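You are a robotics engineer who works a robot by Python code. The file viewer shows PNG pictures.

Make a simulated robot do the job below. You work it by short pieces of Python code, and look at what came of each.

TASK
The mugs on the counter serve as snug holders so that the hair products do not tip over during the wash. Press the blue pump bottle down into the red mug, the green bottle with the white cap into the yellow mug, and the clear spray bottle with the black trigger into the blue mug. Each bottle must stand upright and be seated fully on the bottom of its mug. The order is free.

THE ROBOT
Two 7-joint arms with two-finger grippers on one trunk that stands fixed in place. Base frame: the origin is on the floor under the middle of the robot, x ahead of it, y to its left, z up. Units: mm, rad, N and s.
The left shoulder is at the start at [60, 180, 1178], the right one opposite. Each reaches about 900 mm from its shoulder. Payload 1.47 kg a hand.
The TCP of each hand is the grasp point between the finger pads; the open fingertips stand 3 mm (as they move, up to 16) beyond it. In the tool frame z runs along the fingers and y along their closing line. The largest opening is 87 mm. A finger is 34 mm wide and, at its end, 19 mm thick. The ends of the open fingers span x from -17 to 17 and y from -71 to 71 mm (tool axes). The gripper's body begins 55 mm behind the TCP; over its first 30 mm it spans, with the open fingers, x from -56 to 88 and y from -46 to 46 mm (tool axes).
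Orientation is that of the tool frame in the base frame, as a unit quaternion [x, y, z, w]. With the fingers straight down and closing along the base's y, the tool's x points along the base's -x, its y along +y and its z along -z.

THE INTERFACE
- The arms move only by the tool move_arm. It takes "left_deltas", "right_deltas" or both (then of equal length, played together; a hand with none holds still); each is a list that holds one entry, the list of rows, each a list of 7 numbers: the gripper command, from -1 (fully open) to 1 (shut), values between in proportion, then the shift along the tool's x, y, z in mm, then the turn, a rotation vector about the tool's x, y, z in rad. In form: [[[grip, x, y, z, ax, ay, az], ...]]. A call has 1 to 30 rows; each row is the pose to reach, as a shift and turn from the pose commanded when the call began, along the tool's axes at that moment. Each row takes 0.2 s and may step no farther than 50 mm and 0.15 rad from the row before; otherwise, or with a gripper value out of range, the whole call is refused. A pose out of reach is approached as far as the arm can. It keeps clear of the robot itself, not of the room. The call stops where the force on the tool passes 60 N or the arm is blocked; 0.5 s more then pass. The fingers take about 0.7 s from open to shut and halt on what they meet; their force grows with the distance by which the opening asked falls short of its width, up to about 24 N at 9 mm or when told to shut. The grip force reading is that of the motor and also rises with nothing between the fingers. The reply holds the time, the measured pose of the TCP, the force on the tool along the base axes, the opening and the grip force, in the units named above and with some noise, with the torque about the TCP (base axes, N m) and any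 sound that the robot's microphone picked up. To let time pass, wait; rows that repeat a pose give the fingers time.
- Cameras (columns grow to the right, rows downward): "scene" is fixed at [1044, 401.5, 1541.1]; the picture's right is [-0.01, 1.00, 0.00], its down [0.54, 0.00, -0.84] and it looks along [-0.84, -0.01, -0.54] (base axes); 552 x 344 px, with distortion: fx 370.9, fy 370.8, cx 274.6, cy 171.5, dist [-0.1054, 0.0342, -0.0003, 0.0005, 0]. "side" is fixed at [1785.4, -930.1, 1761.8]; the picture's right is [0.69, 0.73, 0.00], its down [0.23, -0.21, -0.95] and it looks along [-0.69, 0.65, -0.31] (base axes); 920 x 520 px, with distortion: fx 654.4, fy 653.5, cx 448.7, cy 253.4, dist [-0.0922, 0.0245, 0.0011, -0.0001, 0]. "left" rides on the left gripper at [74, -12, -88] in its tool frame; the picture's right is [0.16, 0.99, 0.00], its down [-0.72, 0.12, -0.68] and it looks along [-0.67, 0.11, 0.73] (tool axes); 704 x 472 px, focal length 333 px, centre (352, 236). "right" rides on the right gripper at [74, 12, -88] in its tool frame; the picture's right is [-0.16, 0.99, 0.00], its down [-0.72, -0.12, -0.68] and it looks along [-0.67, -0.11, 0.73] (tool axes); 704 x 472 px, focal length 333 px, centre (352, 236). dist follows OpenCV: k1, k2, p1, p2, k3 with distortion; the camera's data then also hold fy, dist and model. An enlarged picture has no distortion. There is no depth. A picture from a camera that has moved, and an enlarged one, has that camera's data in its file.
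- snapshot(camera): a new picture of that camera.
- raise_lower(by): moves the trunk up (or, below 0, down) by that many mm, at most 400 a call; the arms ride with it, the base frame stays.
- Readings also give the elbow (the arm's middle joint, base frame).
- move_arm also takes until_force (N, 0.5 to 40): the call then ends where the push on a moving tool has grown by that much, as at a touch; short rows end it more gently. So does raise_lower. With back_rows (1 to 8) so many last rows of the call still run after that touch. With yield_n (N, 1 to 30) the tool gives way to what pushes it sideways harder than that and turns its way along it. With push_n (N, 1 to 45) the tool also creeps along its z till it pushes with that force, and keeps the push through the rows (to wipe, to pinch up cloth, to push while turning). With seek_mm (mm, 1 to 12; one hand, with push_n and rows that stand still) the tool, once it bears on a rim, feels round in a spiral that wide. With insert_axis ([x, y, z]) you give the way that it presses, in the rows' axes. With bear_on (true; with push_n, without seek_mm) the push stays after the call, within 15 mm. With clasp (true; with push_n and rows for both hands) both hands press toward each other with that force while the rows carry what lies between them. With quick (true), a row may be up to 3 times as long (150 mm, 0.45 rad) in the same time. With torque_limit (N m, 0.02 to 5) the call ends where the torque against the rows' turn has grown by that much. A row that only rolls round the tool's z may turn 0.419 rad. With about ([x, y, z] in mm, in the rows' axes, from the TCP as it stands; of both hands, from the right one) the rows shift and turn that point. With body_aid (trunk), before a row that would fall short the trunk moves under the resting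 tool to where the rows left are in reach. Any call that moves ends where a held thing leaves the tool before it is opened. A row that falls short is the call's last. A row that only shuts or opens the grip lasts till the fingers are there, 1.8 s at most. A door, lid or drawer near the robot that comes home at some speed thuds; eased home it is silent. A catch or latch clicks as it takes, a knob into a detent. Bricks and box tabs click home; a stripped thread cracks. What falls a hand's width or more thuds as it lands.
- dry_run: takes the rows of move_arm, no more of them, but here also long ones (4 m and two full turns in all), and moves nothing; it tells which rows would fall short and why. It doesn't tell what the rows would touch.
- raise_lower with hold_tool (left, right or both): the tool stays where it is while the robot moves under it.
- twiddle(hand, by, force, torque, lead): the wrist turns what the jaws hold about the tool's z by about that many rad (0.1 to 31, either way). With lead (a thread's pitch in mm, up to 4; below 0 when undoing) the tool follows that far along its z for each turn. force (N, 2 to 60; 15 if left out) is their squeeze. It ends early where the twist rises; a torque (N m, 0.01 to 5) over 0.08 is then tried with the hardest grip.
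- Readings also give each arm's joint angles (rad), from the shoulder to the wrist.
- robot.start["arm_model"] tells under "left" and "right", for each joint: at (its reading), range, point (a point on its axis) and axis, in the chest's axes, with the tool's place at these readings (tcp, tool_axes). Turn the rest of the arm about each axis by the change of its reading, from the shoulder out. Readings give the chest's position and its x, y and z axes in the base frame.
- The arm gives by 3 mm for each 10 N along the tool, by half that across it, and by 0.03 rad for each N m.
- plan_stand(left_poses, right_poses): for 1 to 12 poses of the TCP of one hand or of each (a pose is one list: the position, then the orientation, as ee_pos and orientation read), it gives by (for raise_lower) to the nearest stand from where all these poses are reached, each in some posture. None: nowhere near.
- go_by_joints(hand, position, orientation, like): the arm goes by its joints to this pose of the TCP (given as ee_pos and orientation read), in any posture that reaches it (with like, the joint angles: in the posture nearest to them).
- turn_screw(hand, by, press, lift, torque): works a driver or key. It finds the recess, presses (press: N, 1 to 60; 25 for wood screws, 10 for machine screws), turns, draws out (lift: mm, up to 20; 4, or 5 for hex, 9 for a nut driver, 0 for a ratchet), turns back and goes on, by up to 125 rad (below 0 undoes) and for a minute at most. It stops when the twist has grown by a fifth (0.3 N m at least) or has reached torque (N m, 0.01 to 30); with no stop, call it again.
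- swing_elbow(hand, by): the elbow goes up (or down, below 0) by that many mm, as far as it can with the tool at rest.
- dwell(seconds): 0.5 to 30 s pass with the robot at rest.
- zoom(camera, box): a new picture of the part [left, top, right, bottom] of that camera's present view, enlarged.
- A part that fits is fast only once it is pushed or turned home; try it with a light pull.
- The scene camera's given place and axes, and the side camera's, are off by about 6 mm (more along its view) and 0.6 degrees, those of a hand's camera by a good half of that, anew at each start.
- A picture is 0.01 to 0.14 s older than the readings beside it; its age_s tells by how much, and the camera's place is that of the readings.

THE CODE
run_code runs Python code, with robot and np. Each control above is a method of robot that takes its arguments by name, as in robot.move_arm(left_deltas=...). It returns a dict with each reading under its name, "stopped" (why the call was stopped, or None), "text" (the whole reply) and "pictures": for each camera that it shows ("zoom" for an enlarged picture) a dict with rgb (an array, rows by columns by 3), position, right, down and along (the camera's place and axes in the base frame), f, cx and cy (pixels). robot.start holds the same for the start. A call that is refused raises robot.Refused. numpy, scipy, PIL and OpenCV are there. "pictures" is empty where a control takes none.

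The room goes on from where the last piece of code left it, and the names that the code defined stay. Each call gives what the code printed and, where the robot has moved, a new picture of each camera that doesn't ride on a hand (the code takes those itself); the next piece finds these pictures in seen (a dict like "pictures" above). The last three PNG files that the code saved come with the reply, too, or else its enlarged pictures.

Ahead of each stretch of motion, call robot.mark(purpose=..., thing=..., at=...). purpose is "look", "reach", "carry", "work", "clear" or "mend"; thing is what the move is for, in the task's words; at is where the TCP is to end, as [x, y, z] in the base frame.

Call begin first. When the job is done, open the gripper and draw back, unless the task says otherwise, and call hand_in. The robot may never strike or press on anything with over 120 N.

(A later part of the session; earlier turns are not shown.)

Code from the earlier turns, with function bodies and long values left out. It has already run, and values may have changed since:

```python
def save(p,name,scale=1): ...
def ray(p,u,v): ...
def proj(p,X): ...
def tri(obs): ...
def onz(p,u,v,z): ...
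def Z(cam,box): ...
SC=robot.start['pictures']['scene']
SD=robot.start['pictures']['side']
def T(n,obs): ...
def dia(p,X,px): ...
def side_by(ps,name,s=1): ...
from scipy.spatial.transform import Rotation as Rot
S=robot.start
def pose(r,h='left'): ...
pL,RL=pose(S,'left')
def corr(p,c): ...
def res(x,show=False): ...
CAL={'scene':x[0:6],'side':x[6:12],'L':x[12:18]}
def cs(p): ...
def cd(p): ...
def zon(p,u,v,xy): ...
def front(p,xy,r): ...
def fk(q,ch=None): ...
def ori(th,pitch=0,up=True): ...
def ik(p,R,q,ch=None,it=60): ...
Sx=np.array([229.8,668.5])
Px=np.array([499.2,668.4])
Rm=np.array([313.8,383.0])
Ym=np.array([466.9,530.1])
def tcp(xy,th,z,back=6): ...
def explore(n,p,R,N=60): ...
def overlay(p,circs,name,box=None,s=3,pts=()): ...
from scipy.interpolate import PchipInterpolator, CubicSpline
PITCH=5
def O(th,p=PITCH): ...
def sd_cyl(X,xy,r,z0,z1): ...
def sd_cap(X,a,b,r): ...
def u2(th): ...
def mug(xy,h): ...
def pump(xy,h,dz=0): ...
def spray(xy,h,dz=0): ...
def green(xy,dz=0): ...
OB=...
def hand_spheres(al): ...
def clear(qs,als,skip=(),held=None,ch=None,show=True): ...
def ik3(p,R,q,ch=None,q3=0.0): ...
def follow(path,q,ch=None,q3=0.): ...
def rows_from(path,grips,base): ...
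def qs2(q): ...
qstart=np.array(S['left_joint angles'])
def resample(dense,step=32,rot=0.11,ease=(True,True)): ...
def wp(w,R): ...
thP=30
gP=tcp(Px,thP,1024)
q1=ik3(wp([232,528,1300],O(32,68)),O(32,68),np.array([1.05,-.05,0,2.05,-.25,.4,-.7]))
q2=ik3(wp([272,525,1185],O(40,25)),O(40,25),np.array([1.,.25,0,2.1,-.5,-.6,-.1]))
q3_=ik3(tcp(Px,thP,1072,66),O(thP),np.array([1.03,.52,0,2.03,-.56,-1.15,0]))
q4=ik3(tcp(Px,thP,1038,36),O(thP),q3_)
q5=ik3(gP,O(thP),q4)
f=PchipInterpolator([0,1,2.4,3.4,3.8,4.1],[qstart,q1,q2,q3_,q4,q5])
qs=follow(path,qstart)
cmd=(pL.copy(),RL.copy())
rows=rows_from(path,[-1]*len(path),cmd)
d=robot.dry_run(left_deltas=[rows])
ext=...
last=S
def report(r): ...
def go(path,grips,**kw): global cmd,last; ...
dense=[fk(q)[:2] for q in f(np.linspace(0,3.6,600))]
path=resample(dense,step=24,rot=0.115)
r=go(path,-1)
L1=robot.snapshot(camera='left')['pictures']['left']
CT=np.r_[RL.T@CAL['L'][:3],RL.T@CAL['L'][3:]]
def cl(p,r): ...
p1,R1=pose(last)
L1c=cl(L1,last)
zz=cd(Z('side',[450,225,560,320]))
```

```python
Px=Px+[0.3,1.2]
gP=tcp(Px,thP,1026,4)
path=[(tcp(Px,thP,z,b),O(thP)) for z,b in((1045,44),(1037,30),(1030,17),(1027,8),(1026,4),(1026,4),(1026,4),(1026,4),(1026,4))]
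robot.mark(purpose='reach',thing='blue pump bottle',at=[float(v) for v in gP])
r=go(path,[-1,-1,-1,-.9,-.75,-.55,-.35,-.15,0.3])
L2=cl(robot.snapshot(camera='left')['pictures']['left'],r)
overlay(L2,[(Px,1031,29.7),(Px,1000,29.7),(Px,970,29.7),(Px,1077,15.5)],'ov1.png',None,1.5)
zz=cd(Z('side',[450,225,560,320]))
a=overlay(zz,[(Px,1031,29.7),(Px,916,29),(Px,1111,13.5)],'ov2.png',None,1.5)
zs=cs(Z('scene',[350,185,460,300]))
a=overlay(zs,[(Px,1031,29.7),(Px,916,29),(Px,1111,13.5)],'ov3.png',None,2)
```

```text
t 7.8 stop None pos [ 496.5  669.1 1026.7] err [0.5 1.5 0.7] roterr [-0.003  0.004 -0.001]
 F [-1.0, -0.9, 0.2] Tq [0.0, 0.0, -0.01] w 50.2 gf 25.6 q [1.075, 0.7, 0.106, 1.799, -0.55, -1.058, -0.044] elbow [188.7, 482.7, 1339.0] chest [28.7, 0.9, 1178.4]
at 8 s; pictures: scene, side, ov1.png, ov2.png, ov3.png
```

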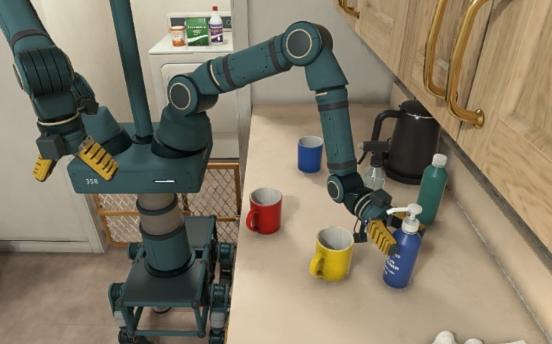

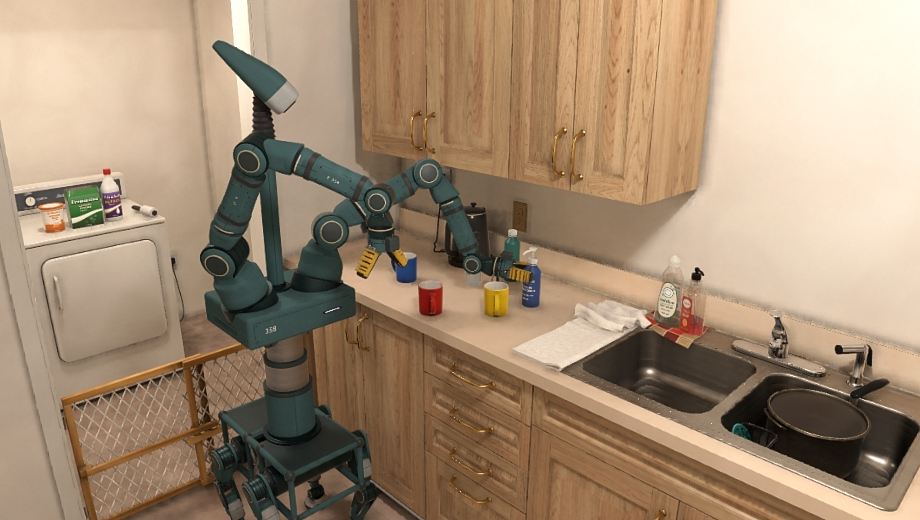

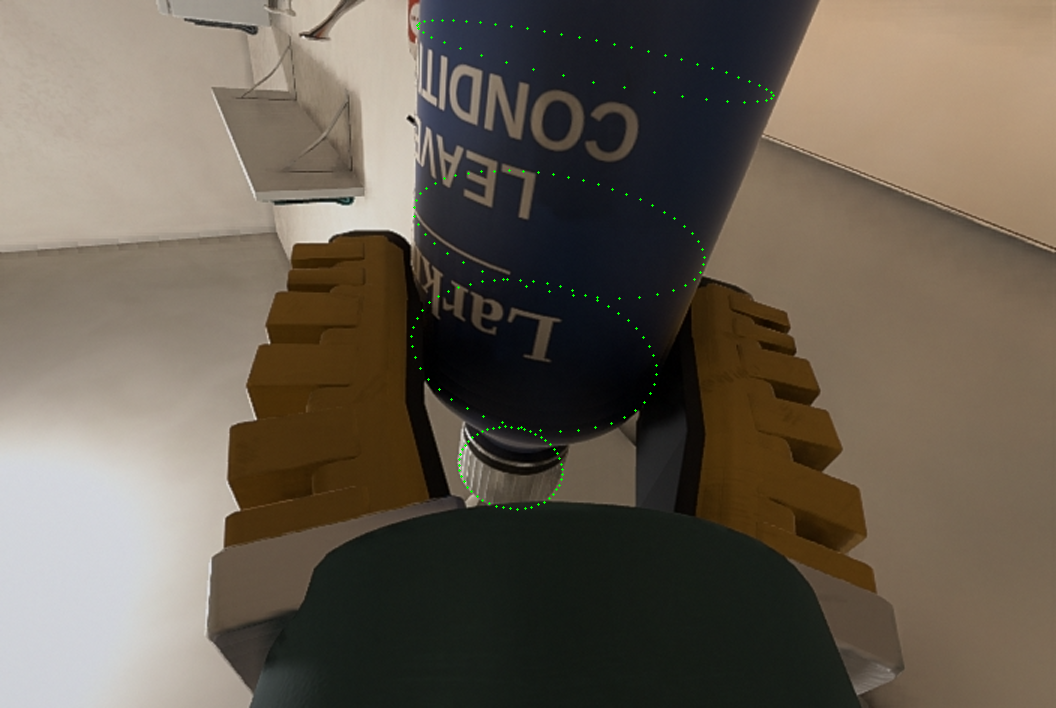

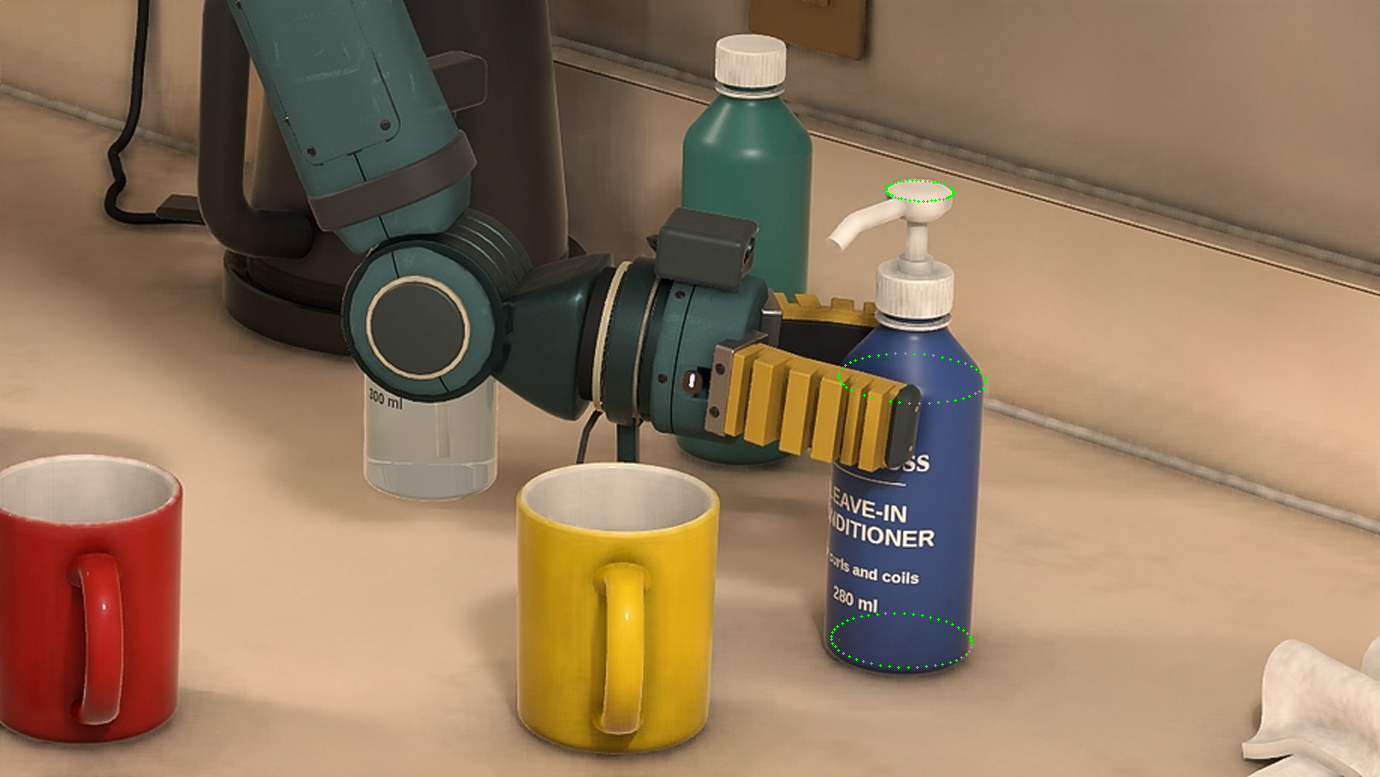

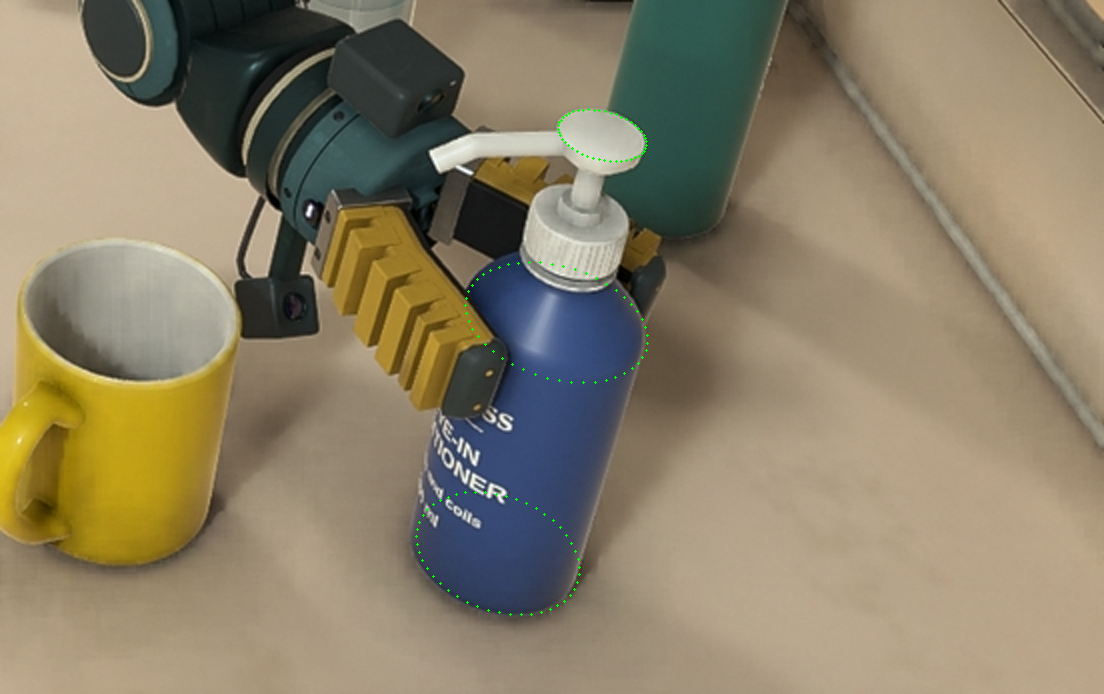

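```python
def spline(keys,step=30,rot=0.11,ease=(True,True),mode='tcp'):
    # keys: x,y,z (TCP), heading, pitch
    K=np.array(keys,float);V=K.copy()
    if mode=='wrist':
        for v in V: v[:3]-=192.4*O(v[3],v[4])[:,2]
    s=np.r_[0,np.cumsum(np.maximum(np.linalg.norm(np.diff(K[:,:3],axis=0),axis=1),2.5*np.abs(np.diff(K[:,3]))))]
    f=PchipInterpolator(s,V);out=[]
    for v in f(np.linspace(0,s[-1],700)):
        R=O(v[3],v[4]);out.append((v[:3]+(192.4*R[:,2] if mode=='wrist' else 0),R))
    return resample(out,step,rot,ease)
def key(xy,th,z,back=4,p=PITCH): return [*tcp(np.array(xy,float),th,z,back),th,p]
def check(path,al=37.6,q=None,**kw):
    q=np.array(last['left_joint angles']) if q is None else q
    qs=follow(path,q,q3=0.1);print(len(path),'rows; q min',qs2(qs.min(0)),'max',qs2(qs.max(0)),'miss',max(np.linalg.norm(fk(q)[0]-p) for q,(p,R) in zip(qs,path)).round(1))
    clear(qs,[al]*len(qs) if np.isscalar(al) else al,**kw);return qs
thR=-32
pathA=spline([key(Px,30,1026),key(Px+[-2,-3],29,1075),key(Px+[-10,-35],22,1138),key([440,510],-5,1150),key(Rm+[18,14],thR+4,1147),key(Rm,thR,1134)])
qs=check(pathA,22,skip=('pump',),held=112)
print(robot.dry_run(left_deltas=[rows_from(pathA+[(tcp(Rm,thR,1028,4),O(thR))],[.3]*30,cmd)])['text'])
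old=OB['pump'];OB['pump']=pump(Rm,-91+thR-30,6)
def wkey(w,th,p=PITCH): return [*wp(w,O(th,p)),th,p]
kB=[key(Rm,thR,1032),key(Rm,thR,1045,45),wkey([110,505,1120],-15,8),wkey([150,480,1185],30,8),wkey([205,455,1185],75,8),key(Sx,90,1110,32),key(Sx,90,1050,26),key(Sx,90,1021,4)]
pathB=spline(kB,mode='wrist',step=35,rot=.13)
qs=check(pathB,q=qs[-1]);OB['pump']=old
```

```text
18 rows; q min [ 1.05  0.17  0.1   1.81 -1.89 -1.43 -0.04] max [ 1.37  0.68  0.1   2.42 -0.54 -0.95  0.32] miss 0.0
{'red': (13, 'held', 17), 'yellow': (25, 'held', 6), 'spray': (42, 'fore', 0), 'cab': (73, 'fore', 0), 'cabh': (72, 'upper', 1), 'counter': (10, 'held', 0)}
every row is in reach
24 rows; q min [ 1.09  0.08  0.1   2.26 -1.99 -1.62 -0.28] max [ 1.51  0.6   0.1   2.45  0.53 -1.12  0.21] miss 0.0
{'red': (21, 'finger', 0), 'blue': (15, 'wrist', 1), 'pump': (17, 'finger', 3), 'spray': (4, 'body', 23), 'kettle': (84, 'finger', 23), 'cab': (75, 'upper', 0), 'cabh': (32, 'upper', 0), 'counter': (17, 'cam', 23)}
at 8 s; pictures: scene, side
```

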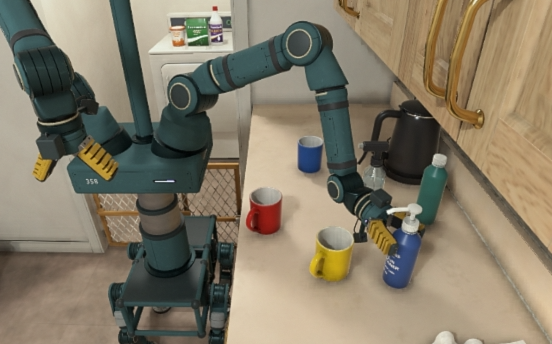

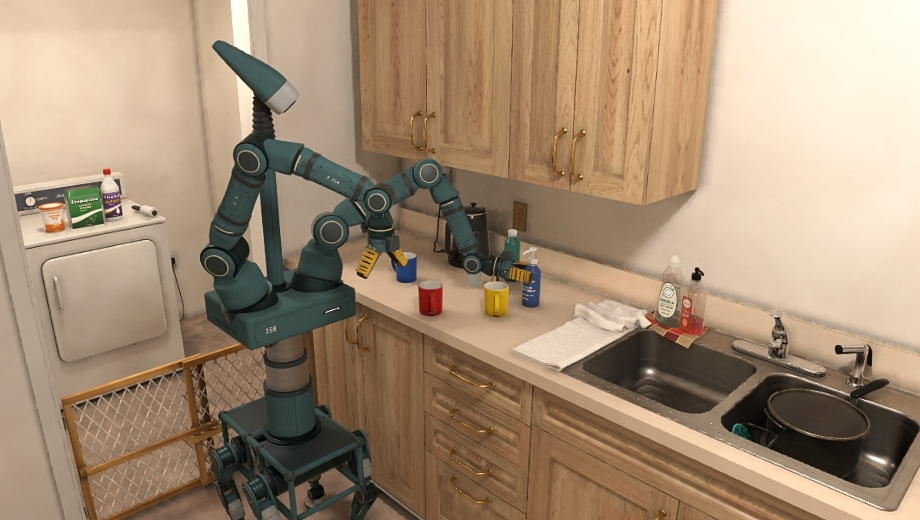

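```python
robot.mark(purpose='carry',thing='blue pump bottle',at=[float(v) for v in tcp(Rm,thR,1032,4)])
r=go(pathA,0.3)
def look(xy,zc,circs,names=('ov2.png','ov3.png'),half=170):
    out=[]
    for cam_,P,c,n,s in(('side',SD,cd,names[0],1.5),('scene',SC,cs,names[1],2.5)):
        Pc=c(P);uv=proj(Pc,[[*xy,zc-half],[*xy,zc+half]]);u,v=uv.mean(0);h=abs(uv[0,1]-uv[1,1])/2
        zz=c(Z(cam_,[int(u-h*.8),int(v-h),int(u+h*.8),int(v+h)]));overlay(zz,circs,n,None,s);out.append(zz)
    return out
p,R=pose(r);c=(p+4*R[:,2])[:2];dz=p[2]-1026.7
print(c,dz)
za,zb=look(Rm,1070,[(c,916+dz,29),(c,1031+dz,29.7),(c,1111+dz,13.5),(Rm,1007.5,39.5)])
L3=cl(robot.snapshot(camera='left')['pictures']['left'],r)
overlay(L3,[(c,1031+dz,29.7),(c,1000+dz,29.7),(c,970+dz,29.7),(c,1077+dz,15.5)],'ov1.png',None,1.5);
```

```text
t 11.8 stop None pos [ 311.2  385.2 1133.3] err [ 0.8  0.1 -0.7] roterr [0.003 0.003 0.005]
 F [0.3, 0.2, -3.2] Tq [0.0, 0.04, -0.03] w 49.6 gf 24.7 q [1.272, 0.194, -0.01, 2.414, -1.89, -1.449, 0.218] elbow [88.7, 397.0, 1471.5] chest [28.7, 1.0, 1178.4]
[314.6 383.1] 106.59999999999991
at 12 s; pictures: scene, side, ov2.png, ov3.png, ov1.png
```

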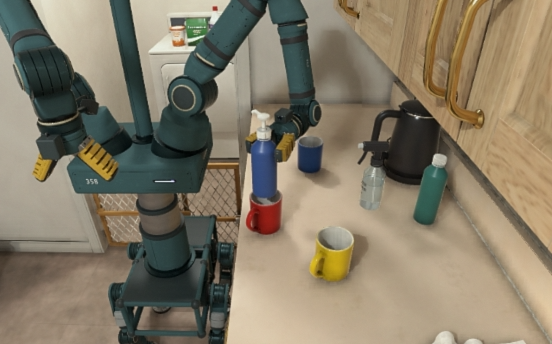

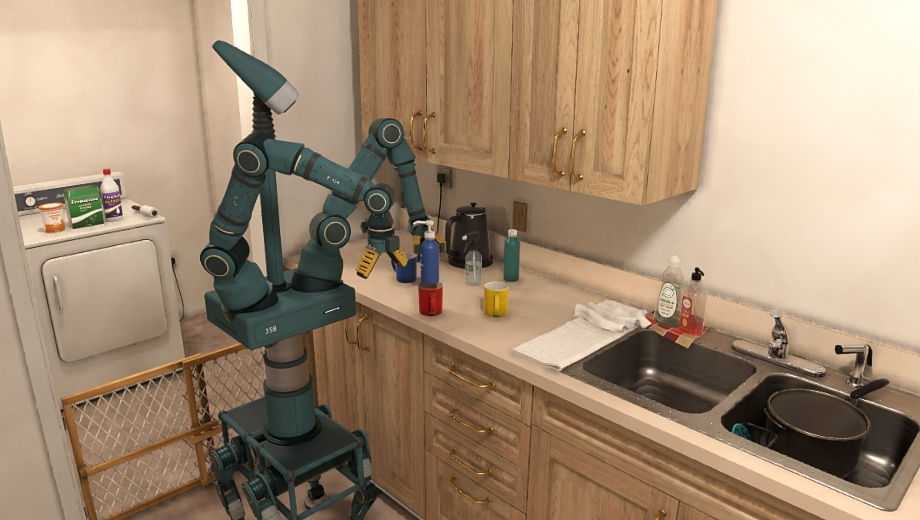

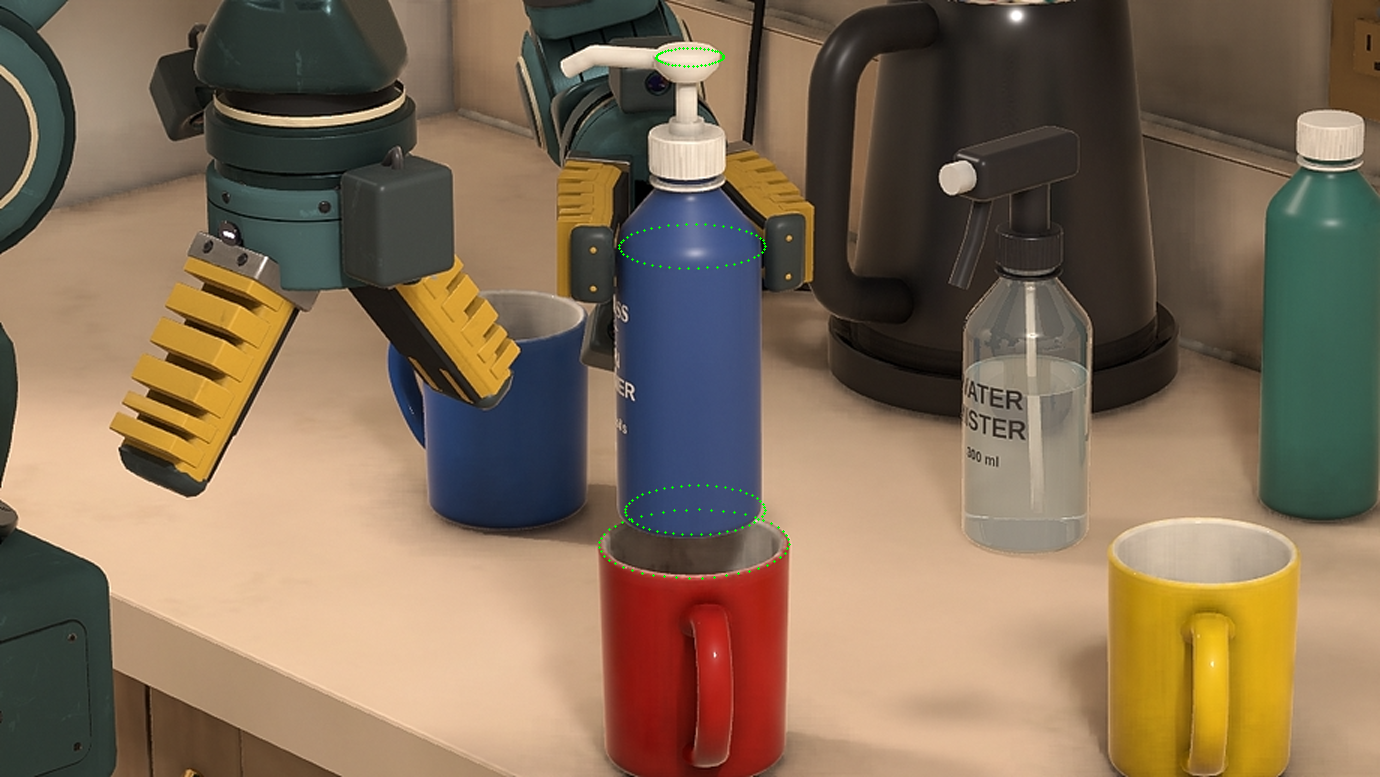

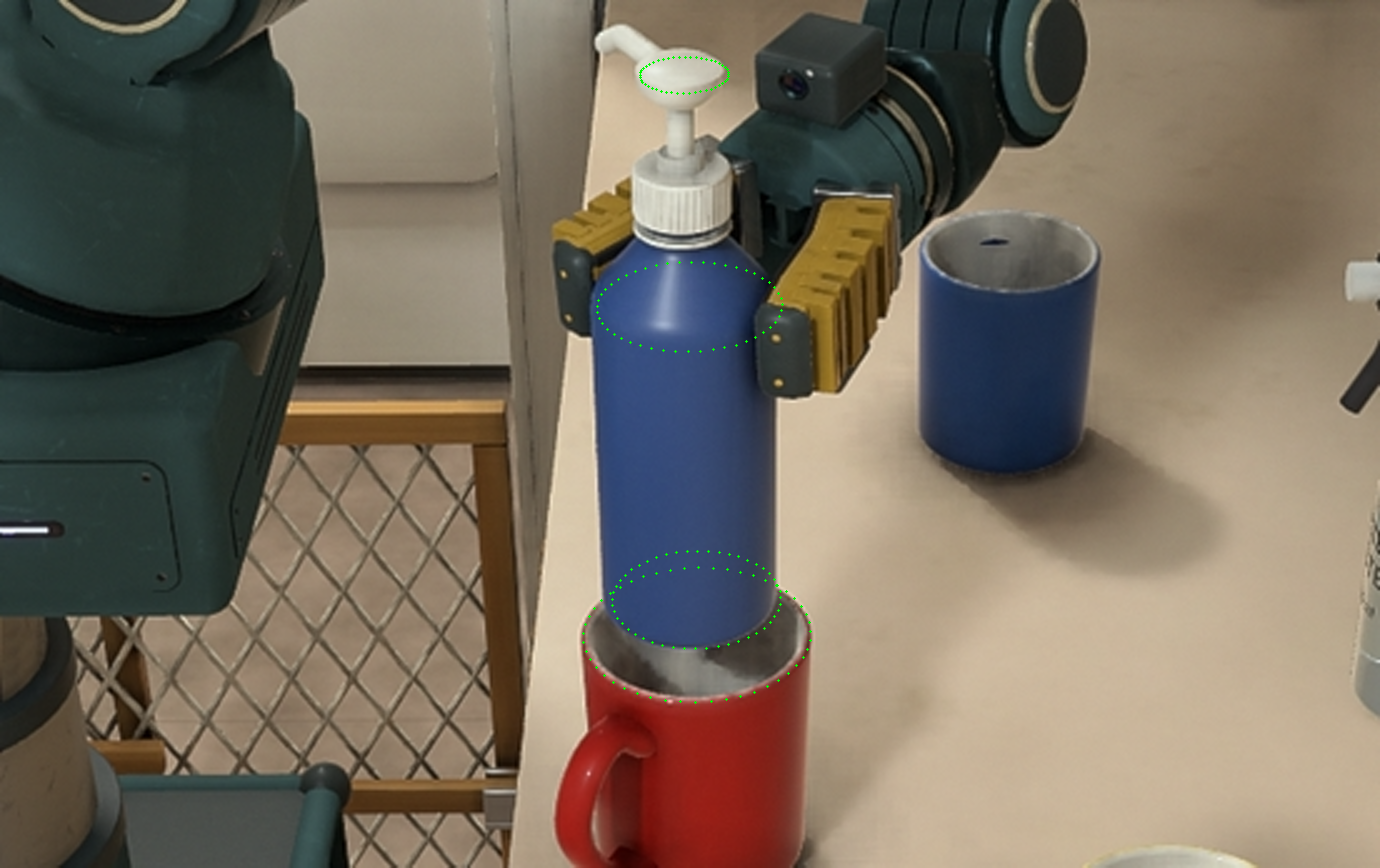

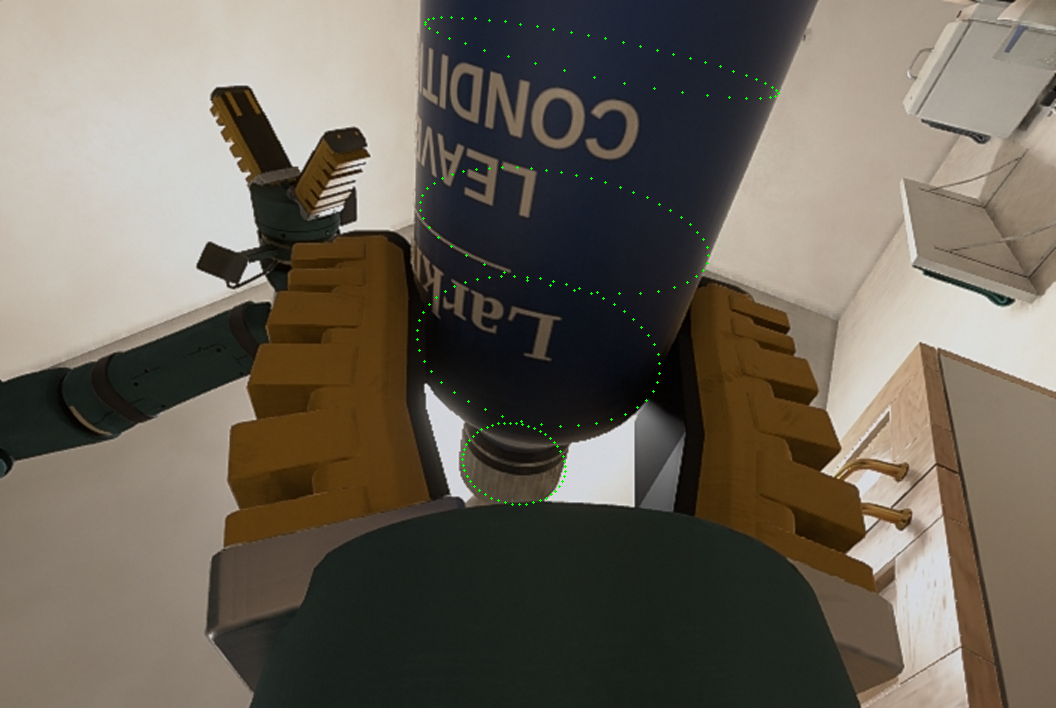

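```python
Rt=Rm+[0.3,2.2]
robot.mark(purpose='work',thing='blue pump bottle',at=[float(v) for v in tcp(Rt,thR,1031,4)])
path=[(tcp(Rt,thR,z,4),O(thR)) for z in(1128,1115,1100,1085,1070,1055,1045,1040,1037,1034,1032,1030,1028,1026,1024)]
r=go(path,0.3,until_force=8);print(r['text'])
p,R=pose(r);dz=p[2]-1026.7;print(dz)
za,zb=look(Rm,1020,[(Rm,1031+dz,29.7),(Rm,1111+dz,13.5),(Rm,1007.5,39.5),(Rm,915,37)],half=135)
```

```text
t 17.1 stop stopped in row 13 (left hand): the force on the tool changed by as much as was asked; the commanded pose now lies on the row's line, as far along as the tool got pos [ 311.3  388.2 1032.7] err [0.6 0.9 8.7] roterr [0.004 0.001 0.004]
 F [-1.0, 1.2, 0.8] Tq [0.03, -0.01, 0.0] w 49.6 gf 25.2 q [1.333, 0.522, 0.024, 2.332, -1.883, -1.372, -0.019] elbow [112.3, 473.1, 1382.7] chest [28.5, 1.0, 1178.9]
time: 17.1
left_ee_pos: [311.3, 388.2, 1032.7]
left_orientation: [0.203, 0.71, -0.184, 0.649]
left_ft_force: [-1.0, 1.2, 0.8]
left_ft_torque: [0.03, -0.01, 0.0]
left_width: 49.6
left_gripper_force: 25.2
left_joint angles: [1.333, 0.522, 0.024, 2.332, -1.883, -1.372, -0.019]
left_elbow: [112.3, 473.1, 1382.7]
right_ee_pos: [499.7, 48.8, 1188.7]
right_orientation: [0.001, 1.0, 0.0, 0.001]
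right_ft_force: [-0.1, -0.2, 0.2]
right_ft_torque: [0.0, 0.0, 0.03]
right_width: 86.9
right_gripper_force: 0.1
right_joint angles: [-0.627, 0.592, -0.075, 1.623, -0.279, 1.136, 0.705]
right_elbow: [250.7, -151.5, 1487.3]
left joints allow a turn about the tool's z of: [2.967, -2.967]
trunk travel left (down, up): [-178.0, 52.0]
chest position: [28.5, 1.0, 1178.9]
chest axes: [[1.0, 0.0, 0.0001], [0.0, 1.0, 0.0], [-0.0001, 0.0, 1.0]]
stopped in row 13 (left hand): the force on the tool changed by as much as was asked; the commanded pose now lies on the row's line, as far along as the tool got
6.0
at 17 s; pictures: scene, side, ov2.png, ov3.png
```

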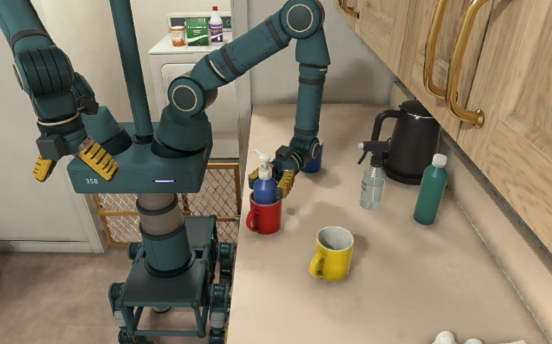

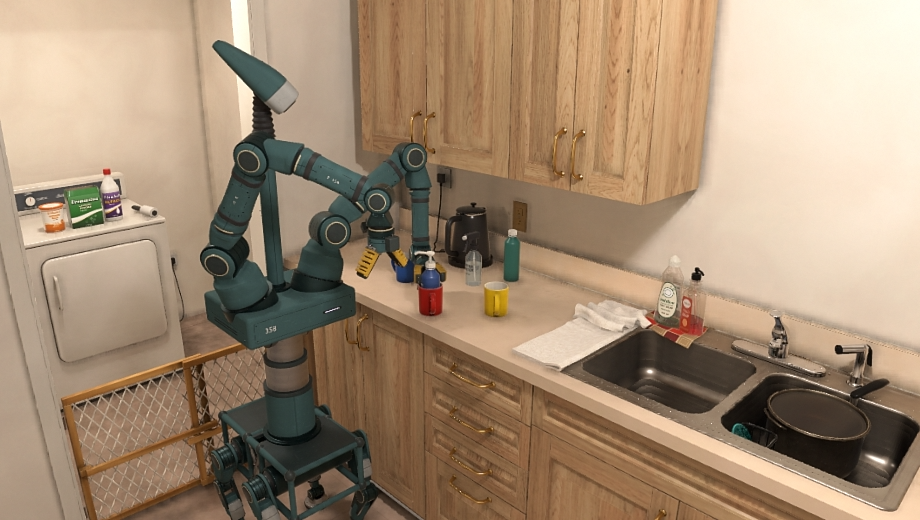

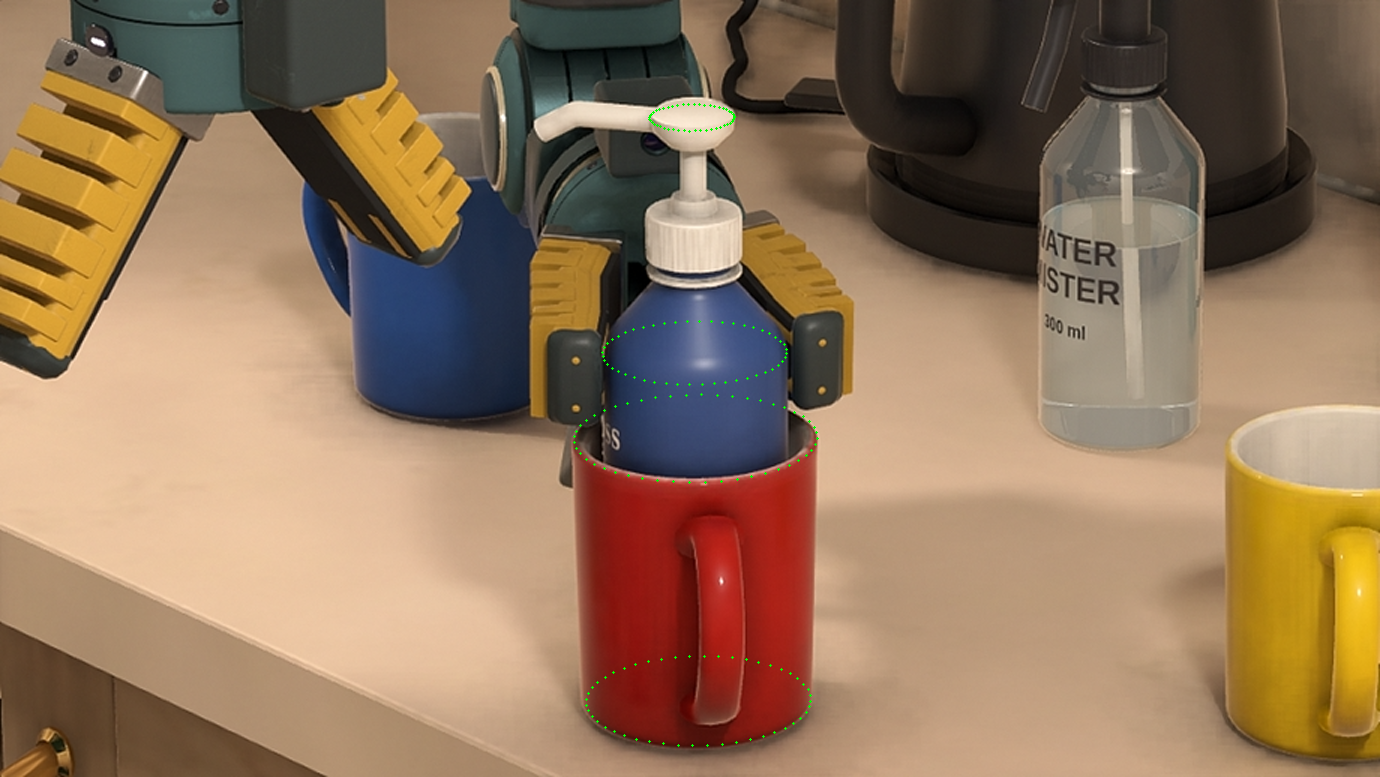

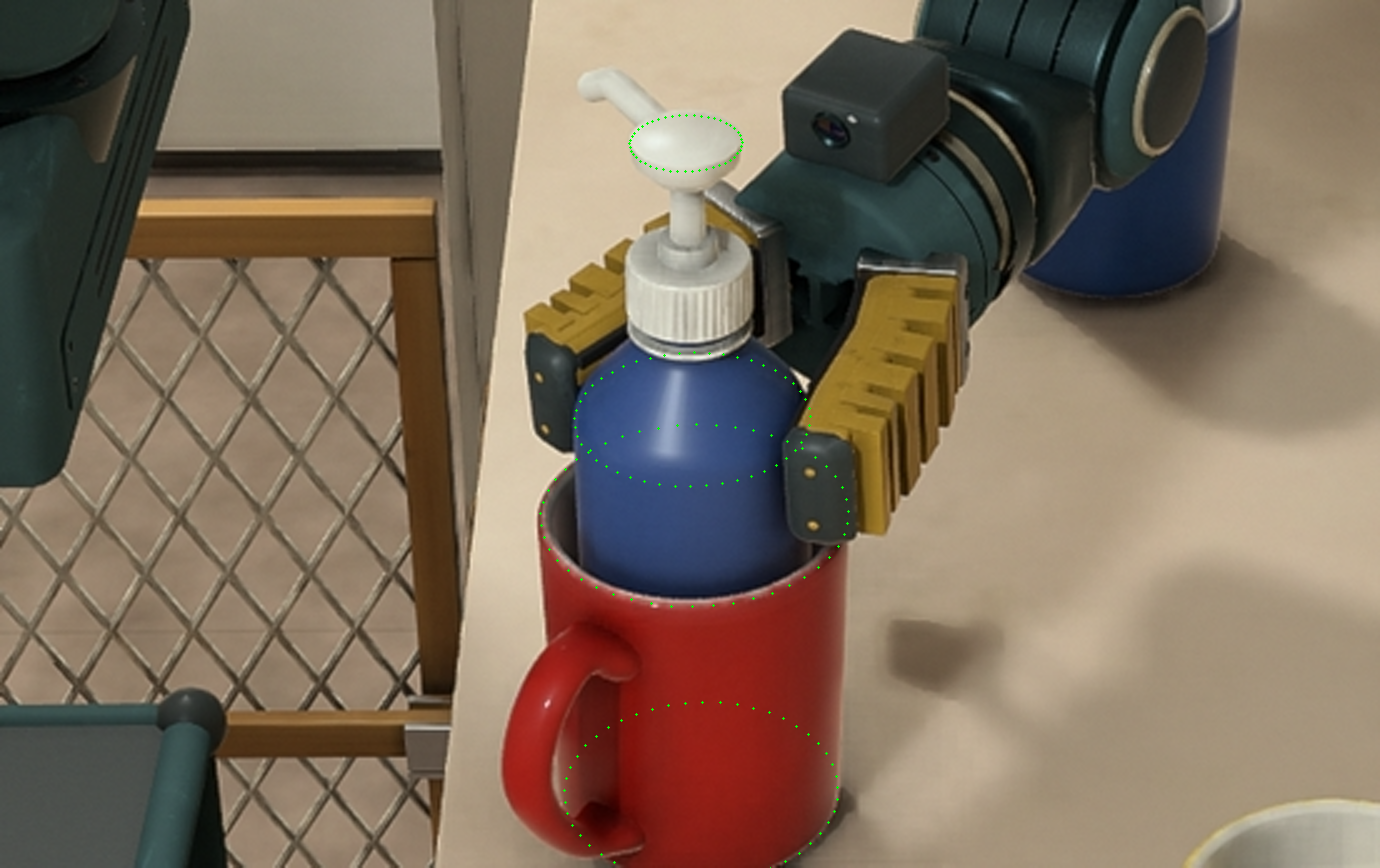

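```python
cmd=(tcp(Rt,thR,1032.4,4),O(thR))
robot.mark(purpose='work',thing='blue pump bottle',at=[float(v) for v in tcp(Rt,thR,1031,4)])
r=go([(tcp(Rt,thR,z,4),O(thR)) for z in(1030.8,1029.4,1029.4,1029.4)],0.3)
print([l for l in r['text'].split('\n') if 'sound' in l or 'mean' in l or 'click' in l])
L4=cl(robot.snapshot(camera='left')['pictures']['left'],r)
save(np.concatenate([L3['rgb'],L4['rgb']],1),'ov1.png')
za2,zb2=look(Rm,1020,[(Rm,1031+dz,29.7),(Rm,1111+dz,13.5),(Rm,1007.5,39.5),(Rm,915,37)],half=135,names=('ov2.png',None))
```

```text
t 17.9 stop None pos [ 311.7  388.1 1032.7] err [1.  0.8 3.3] roterr [ 0.001 -0.001  0.005]
 F [-0.7, -0.1, 7.5] Tq [-0.02, 0.01, -0.05] w 49.8 gf 26.0 q [1.332, 0.524, 0.024, 2.328, -1.883, -1.374, -0.017] elbow [112.2, 475.4, 1385.8] chest [30.2, -0.0, 1179.5]
['left_mean force: [-1.45, 0.5, 7.43]', 'right_mean force: [0.08, -0.13, 0.31]']
at 18 s; pictures: scene, side, ov1.png, ov2.png
```

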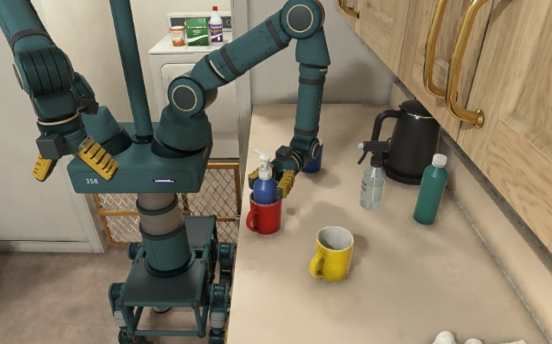

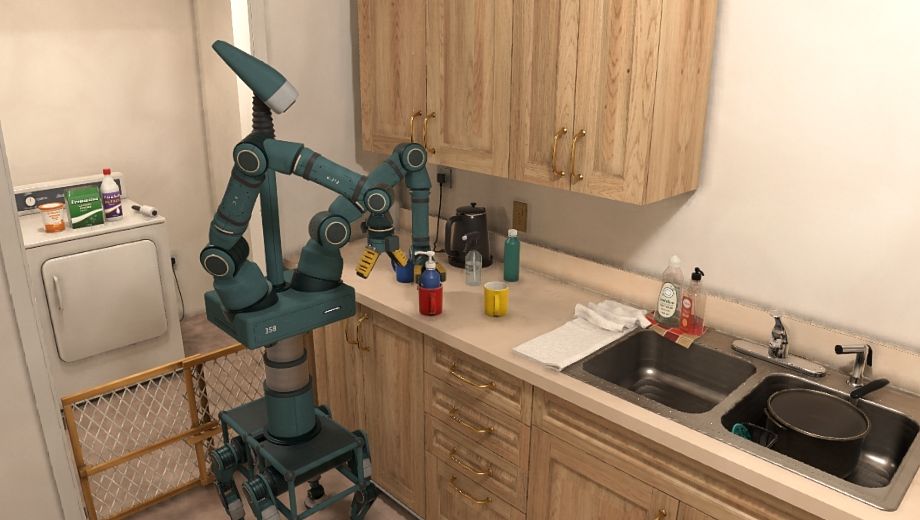

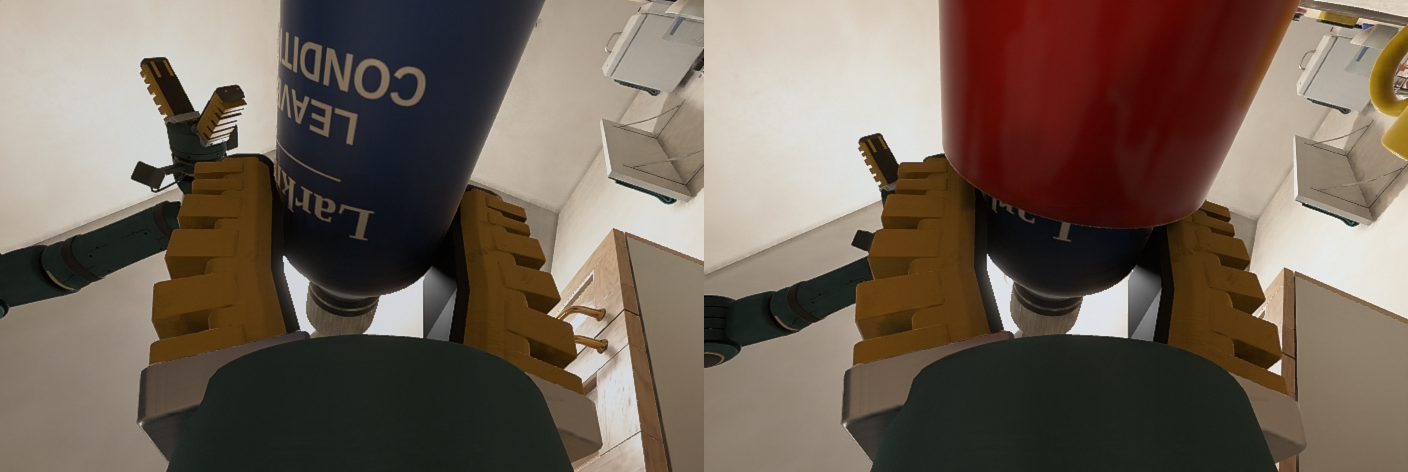

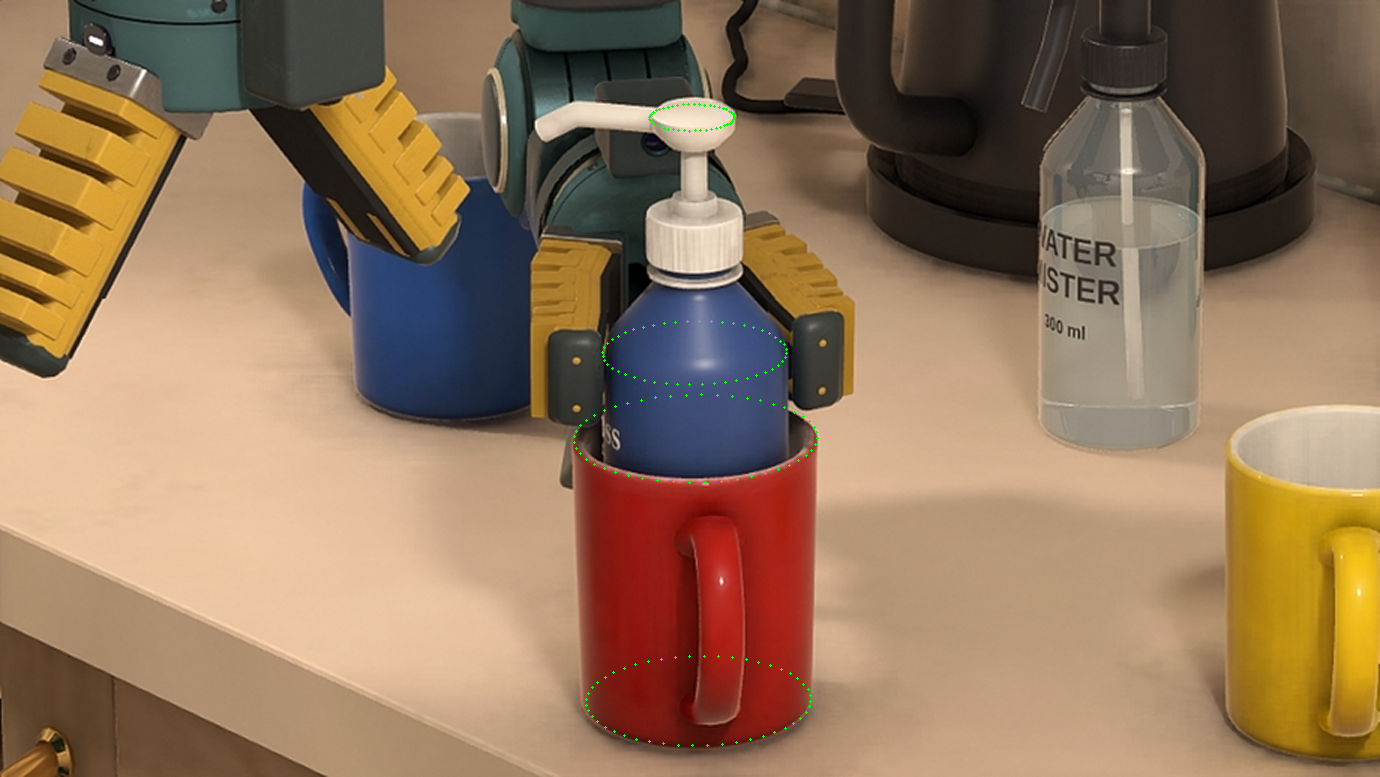

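```python
print(zon(cd(SD),413,130,[0,585]), [ (lambda o,d:o+d*(585-o[1])/d[1])(*ray(cd(SD),u,130)) for u in(412,425)])
OB['cabh']=lambda X:np.min([sd_cap(X,[x_,585,1385],[x_,585,1530],10) for x_ in(25,60,95,125,635,704)],0)
OB['pump']=pump(Rm,-91+thR-30,7)
kB=[key(Rt,thR,1032),key(Rt,thR,1046,44),wkey([112,505,1120],-15,8),wkey([150,480,1180],30,8),wkey([205,455,1182],75,8),key(Sx,90,1125,36),key(Sx,90,1075,35),key(Sx,90,1040,28)]
pathB=spline(kB,mode='wrist',step=35,rot=.13)
qs=check(pathB)
for (p,R),q in zip(pathB,qs):
    b=clear([q],[37.6],show=False);print(p,round(np.degrees(np.arctan2(R[1,2],R[0,2]))),fk(q)[2][3],{k:v[:2] for k,v in b.items() if v[0]<45})
rel=[(tcp(Rt,thR,z,4),O(thR)) for z in(1031.5,1032,1032)]
print(robot.dry_run(left_deltas=[rows_from(rel+pathB,[-1]*30,cmd)])['text'])
```

```text
[   1.8  587.1 1456.8] [array([  -1.3,  585. , 1456.7]), array([  68.4,  585. , 1463.2])]
23 rows; q min [ 1.08  0.1   0.1   2.31 -1.99 -1.63 -0.28] max [ 1.5   0.54  0.1   2.45  0.56 -1.13  0.19] miss 0.0
{'red': (21, 'finger', 0), 'blue': (16, 'wrist', 1), 'pump': (17, 'finger', 3), 'spray': (19, 'box', 22), 'cab': (75, 'upper', 0), 'cabh': (32, 'upper', 0), 'counter': (29, 'cam', 0)}
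[ 300.   394.3 1033.9] -32 [  92.   480.6 1385.4] {'red': (21, 'finger'), 'blue': (28, 'wrist'), 'pump': (22, 'finger'), 'cabh': (32, 'upper'), 'counter': (29, 'cam')}
[ 281.1  406.2 1040.9] -32 [  79.2  477.  1392.1] {'red': (35, 'finger'), 'blue': (16, 'wrist'), 'pump': (35, 'finger'), 'cabh': (37, 'upper'), 'counter': (36, 'cam')}
[ 283.4  422.5 1066.2] -27 [  74.5  455.8 1419.1] {'blue': (37, 'wrist'), 'pump': (26, 'finger')}
[ 291.8  442.8 1083.4] -20 [  73.2  438.2 1437.9] {'pump': (17, 'finger')}
[ 298.5  463.3 1098.9] -12 [  72.4  423.6 1451.7] {'pump': (17, 'finger')}
[ 305.7  484.4 1114.1] -5 [  72.8  409.4 1463.7] {'pump': (22, 'finger')}
[ 312.   504.9 1127.3] 3 [  73.7  396.4 1473.6] {'pump': (36, 'finger')}
[ 316.5  524.6 1138.2] 10 [  74.7  385.4 1481.3] {}
[ 318.6  543.8 1146.4] 17 [  75.7  376.8 1486.9] {}
[ 317.7  562.5 1151.7] 25 [  76.9  371.1 1490.3] {}
[ 313.6  579.8 1153.4] 32 [  78.5  369.1 1491.4] {'spray': (41, 'finger')}
[ 307.   596.1 1154. ] 39 [  80.5  368.4 1491.7] {'spray': (35, 'finger')}
[ 298.8  610.  1154.4] 47 [  82.8  368.2 1491.7] {'spray': (31, 'finger')}
[ 288.8  622.  1154.8] 54 [  85.3  368.2 1491.5] {'spray': (28, 'finger')}
[ 277.4  631.1 1155. ] 62 [  88.2  368.5 1491.1] {'spray': (29, 'finger')}
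[ 265.1  636.9 1155.2] 69 [  91.4  368.9 1490.5] {'spray': (34, 'finger')}
[ 252.1  639.1 1154.9] 76 [  95.4  369.9 1489.5] {'spray': (39, 'finger')}
[ 240.4  637.3 1146.9] 83 [ 105.4  380.9 1481.1] {'spray': (37, 'body')}
[ 229.8  632.5 1125.3] 90 [ 123.8  403.8 1461. ] {'pump': (37, 'wrist'), 'spray': (33, 'finger')}
[ 229.8  633.  1090.5] 90 [ 139.   431.  1432.9] {'pump': (32, 'wrist'), 'spray': (26, 'finger')}
[ 229.8  634.5 1065.1] 90 [ 148.4  449.3 1410. ] {'pump': (29, 'wrist'), 'spray': (26, 'box')}
[ 229.8  638.3 1048.1] 90 [ 153.2  460.9 1393.9] {'red': (35, 'wrist'), 'pump': (26, 'wrist'), 'spray': (20, 'box'), 'counter': (44, 'cam')}
[ 229.8  640.5 1040. ] 90 [ 155.1  466.1 1386.1] {'red': (31, 'wrist'), 'pump': (26, 'wrist'), 'spray': (19, 'box'), 'counter': (36, 'cam')}
every row is in reach
at 18 s; pictures: scene, side
```

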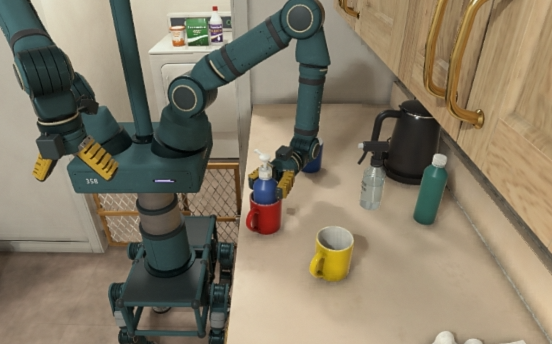

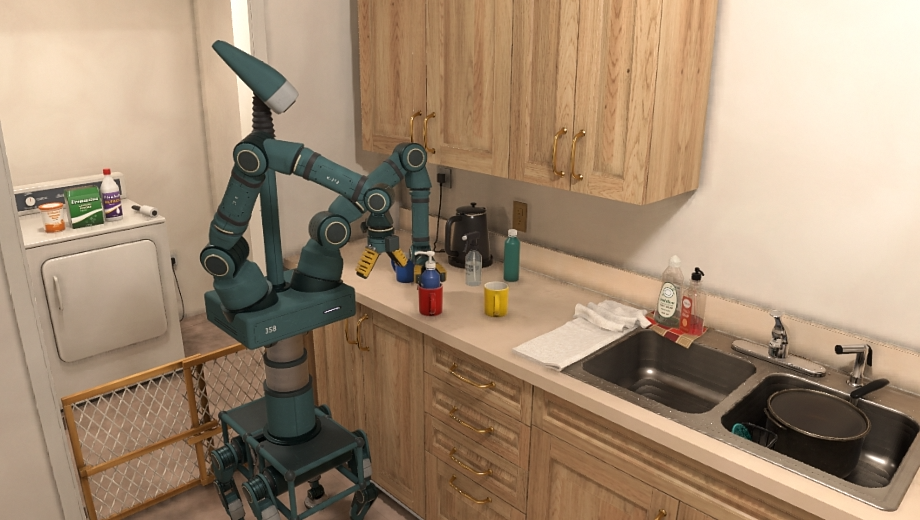

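```python
pc=spline([key(Rt,thR,1032),key(Rt,thR,1046,36),key(Rt,thR,1075,60)],step=30,ease=(True,False))
kB=[key(Rt,thR,1075,60),wkey([105,505,1130],-15,8),wkey([150,480,1180],30,8),wkey([205,455,1182],75,8),key(Sx,90,1125,36),key(Sx,90,1075,35),key(Sx,90,1040,28)]
pathB=spline(kB,mode='wrist',step=35,rot=.13)
qs=check(pc+pathB)
robot.mark(purpose='clear',thing='blue pump bottle',at=[float(v) for v in pc[-1][0]])
rel=[(tcp(Rt,thR,z,4),O(thR)) for z in(1031.5,1032,1032,1032)]
r=go(rel+pc,[-.2,-.6,-1,-1]+[-1]*len(pc))
if r['stopped'] is None:
    robot.mark(purpose='reach',thing='clear spray bottle with the black trigger',at=[float(v) for v in tcp(Sx,90,1021,5)])
    r=go(pathB,-1)
L5=cl(robot.snapshot(camera='left')['pictures']['left'],r)
overlay(L5,[(Sx,1016,29.4),(Sx,990,29.4),(Sx,1062,15.2),(Sx,1047,15.2)],'ov1.png',None,2,pts=[[229.1,623.3,1046],[230.2,616.3,1098.2]])
za,zb=look(Sx,1020,[(Sx,1016,29.4),(Sx,916,29),(Rm,1007.5,39.5),(Rm,1118,13.5)],half=135)
```

```text
26 rows; q min [ 1.08  0.1   0.1   2.31 -2.04 -1.63 -0.28] max [ 1.54  0.54  0.1   2.44  0.56 -1.13  0.2 ] miss 0.0
{'red': (19, 'finger', 0), 'blue': (23, 'wrist', 2), 'pump': (19, 'finger', 0), 'spray': (19, 'box', 25), 'cab': (76, 'upper', 0), 'cabh': (33, 'upper', 0), 'counter': (30, 'cam', 0)}
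t 20.7 stop None pos [ 261.9  416.4 1077.1] err [-1.3 -0.6  2.1] roterr [-0.    -0.002  0.001]
 F [0.2, -0.8, -0.4] Tq [0.01, 0.01, -0.02] w 87.3 gf 0.1 q [1.414, 0.379, -0.051, 2.318, -2.026, -1.508, 0.096] elbow [89.1, 447.7, 1426.2] chest [30.7, 0.5, 1179.4]
t 25.6 stop None pos [ 233.   637.6 1043.6] err [ 3.2 -2.9  3.6] roterr [0.005 0.002 0.002]
 F [0.4, 0.2, -0.6] Tq [0.01, -0.02, 0.03] w 87.3 gf 0.1 q [1.115, 0.532, 0.089, 2.349, 0.501, -1.632, -0.171] elbow [160.1, 461.4, 1391.1] chest [30.6, 0.2, 1179.5]
at 26 s; pictures: scene, side, ov1.png, ov2.png, ov3.png
```

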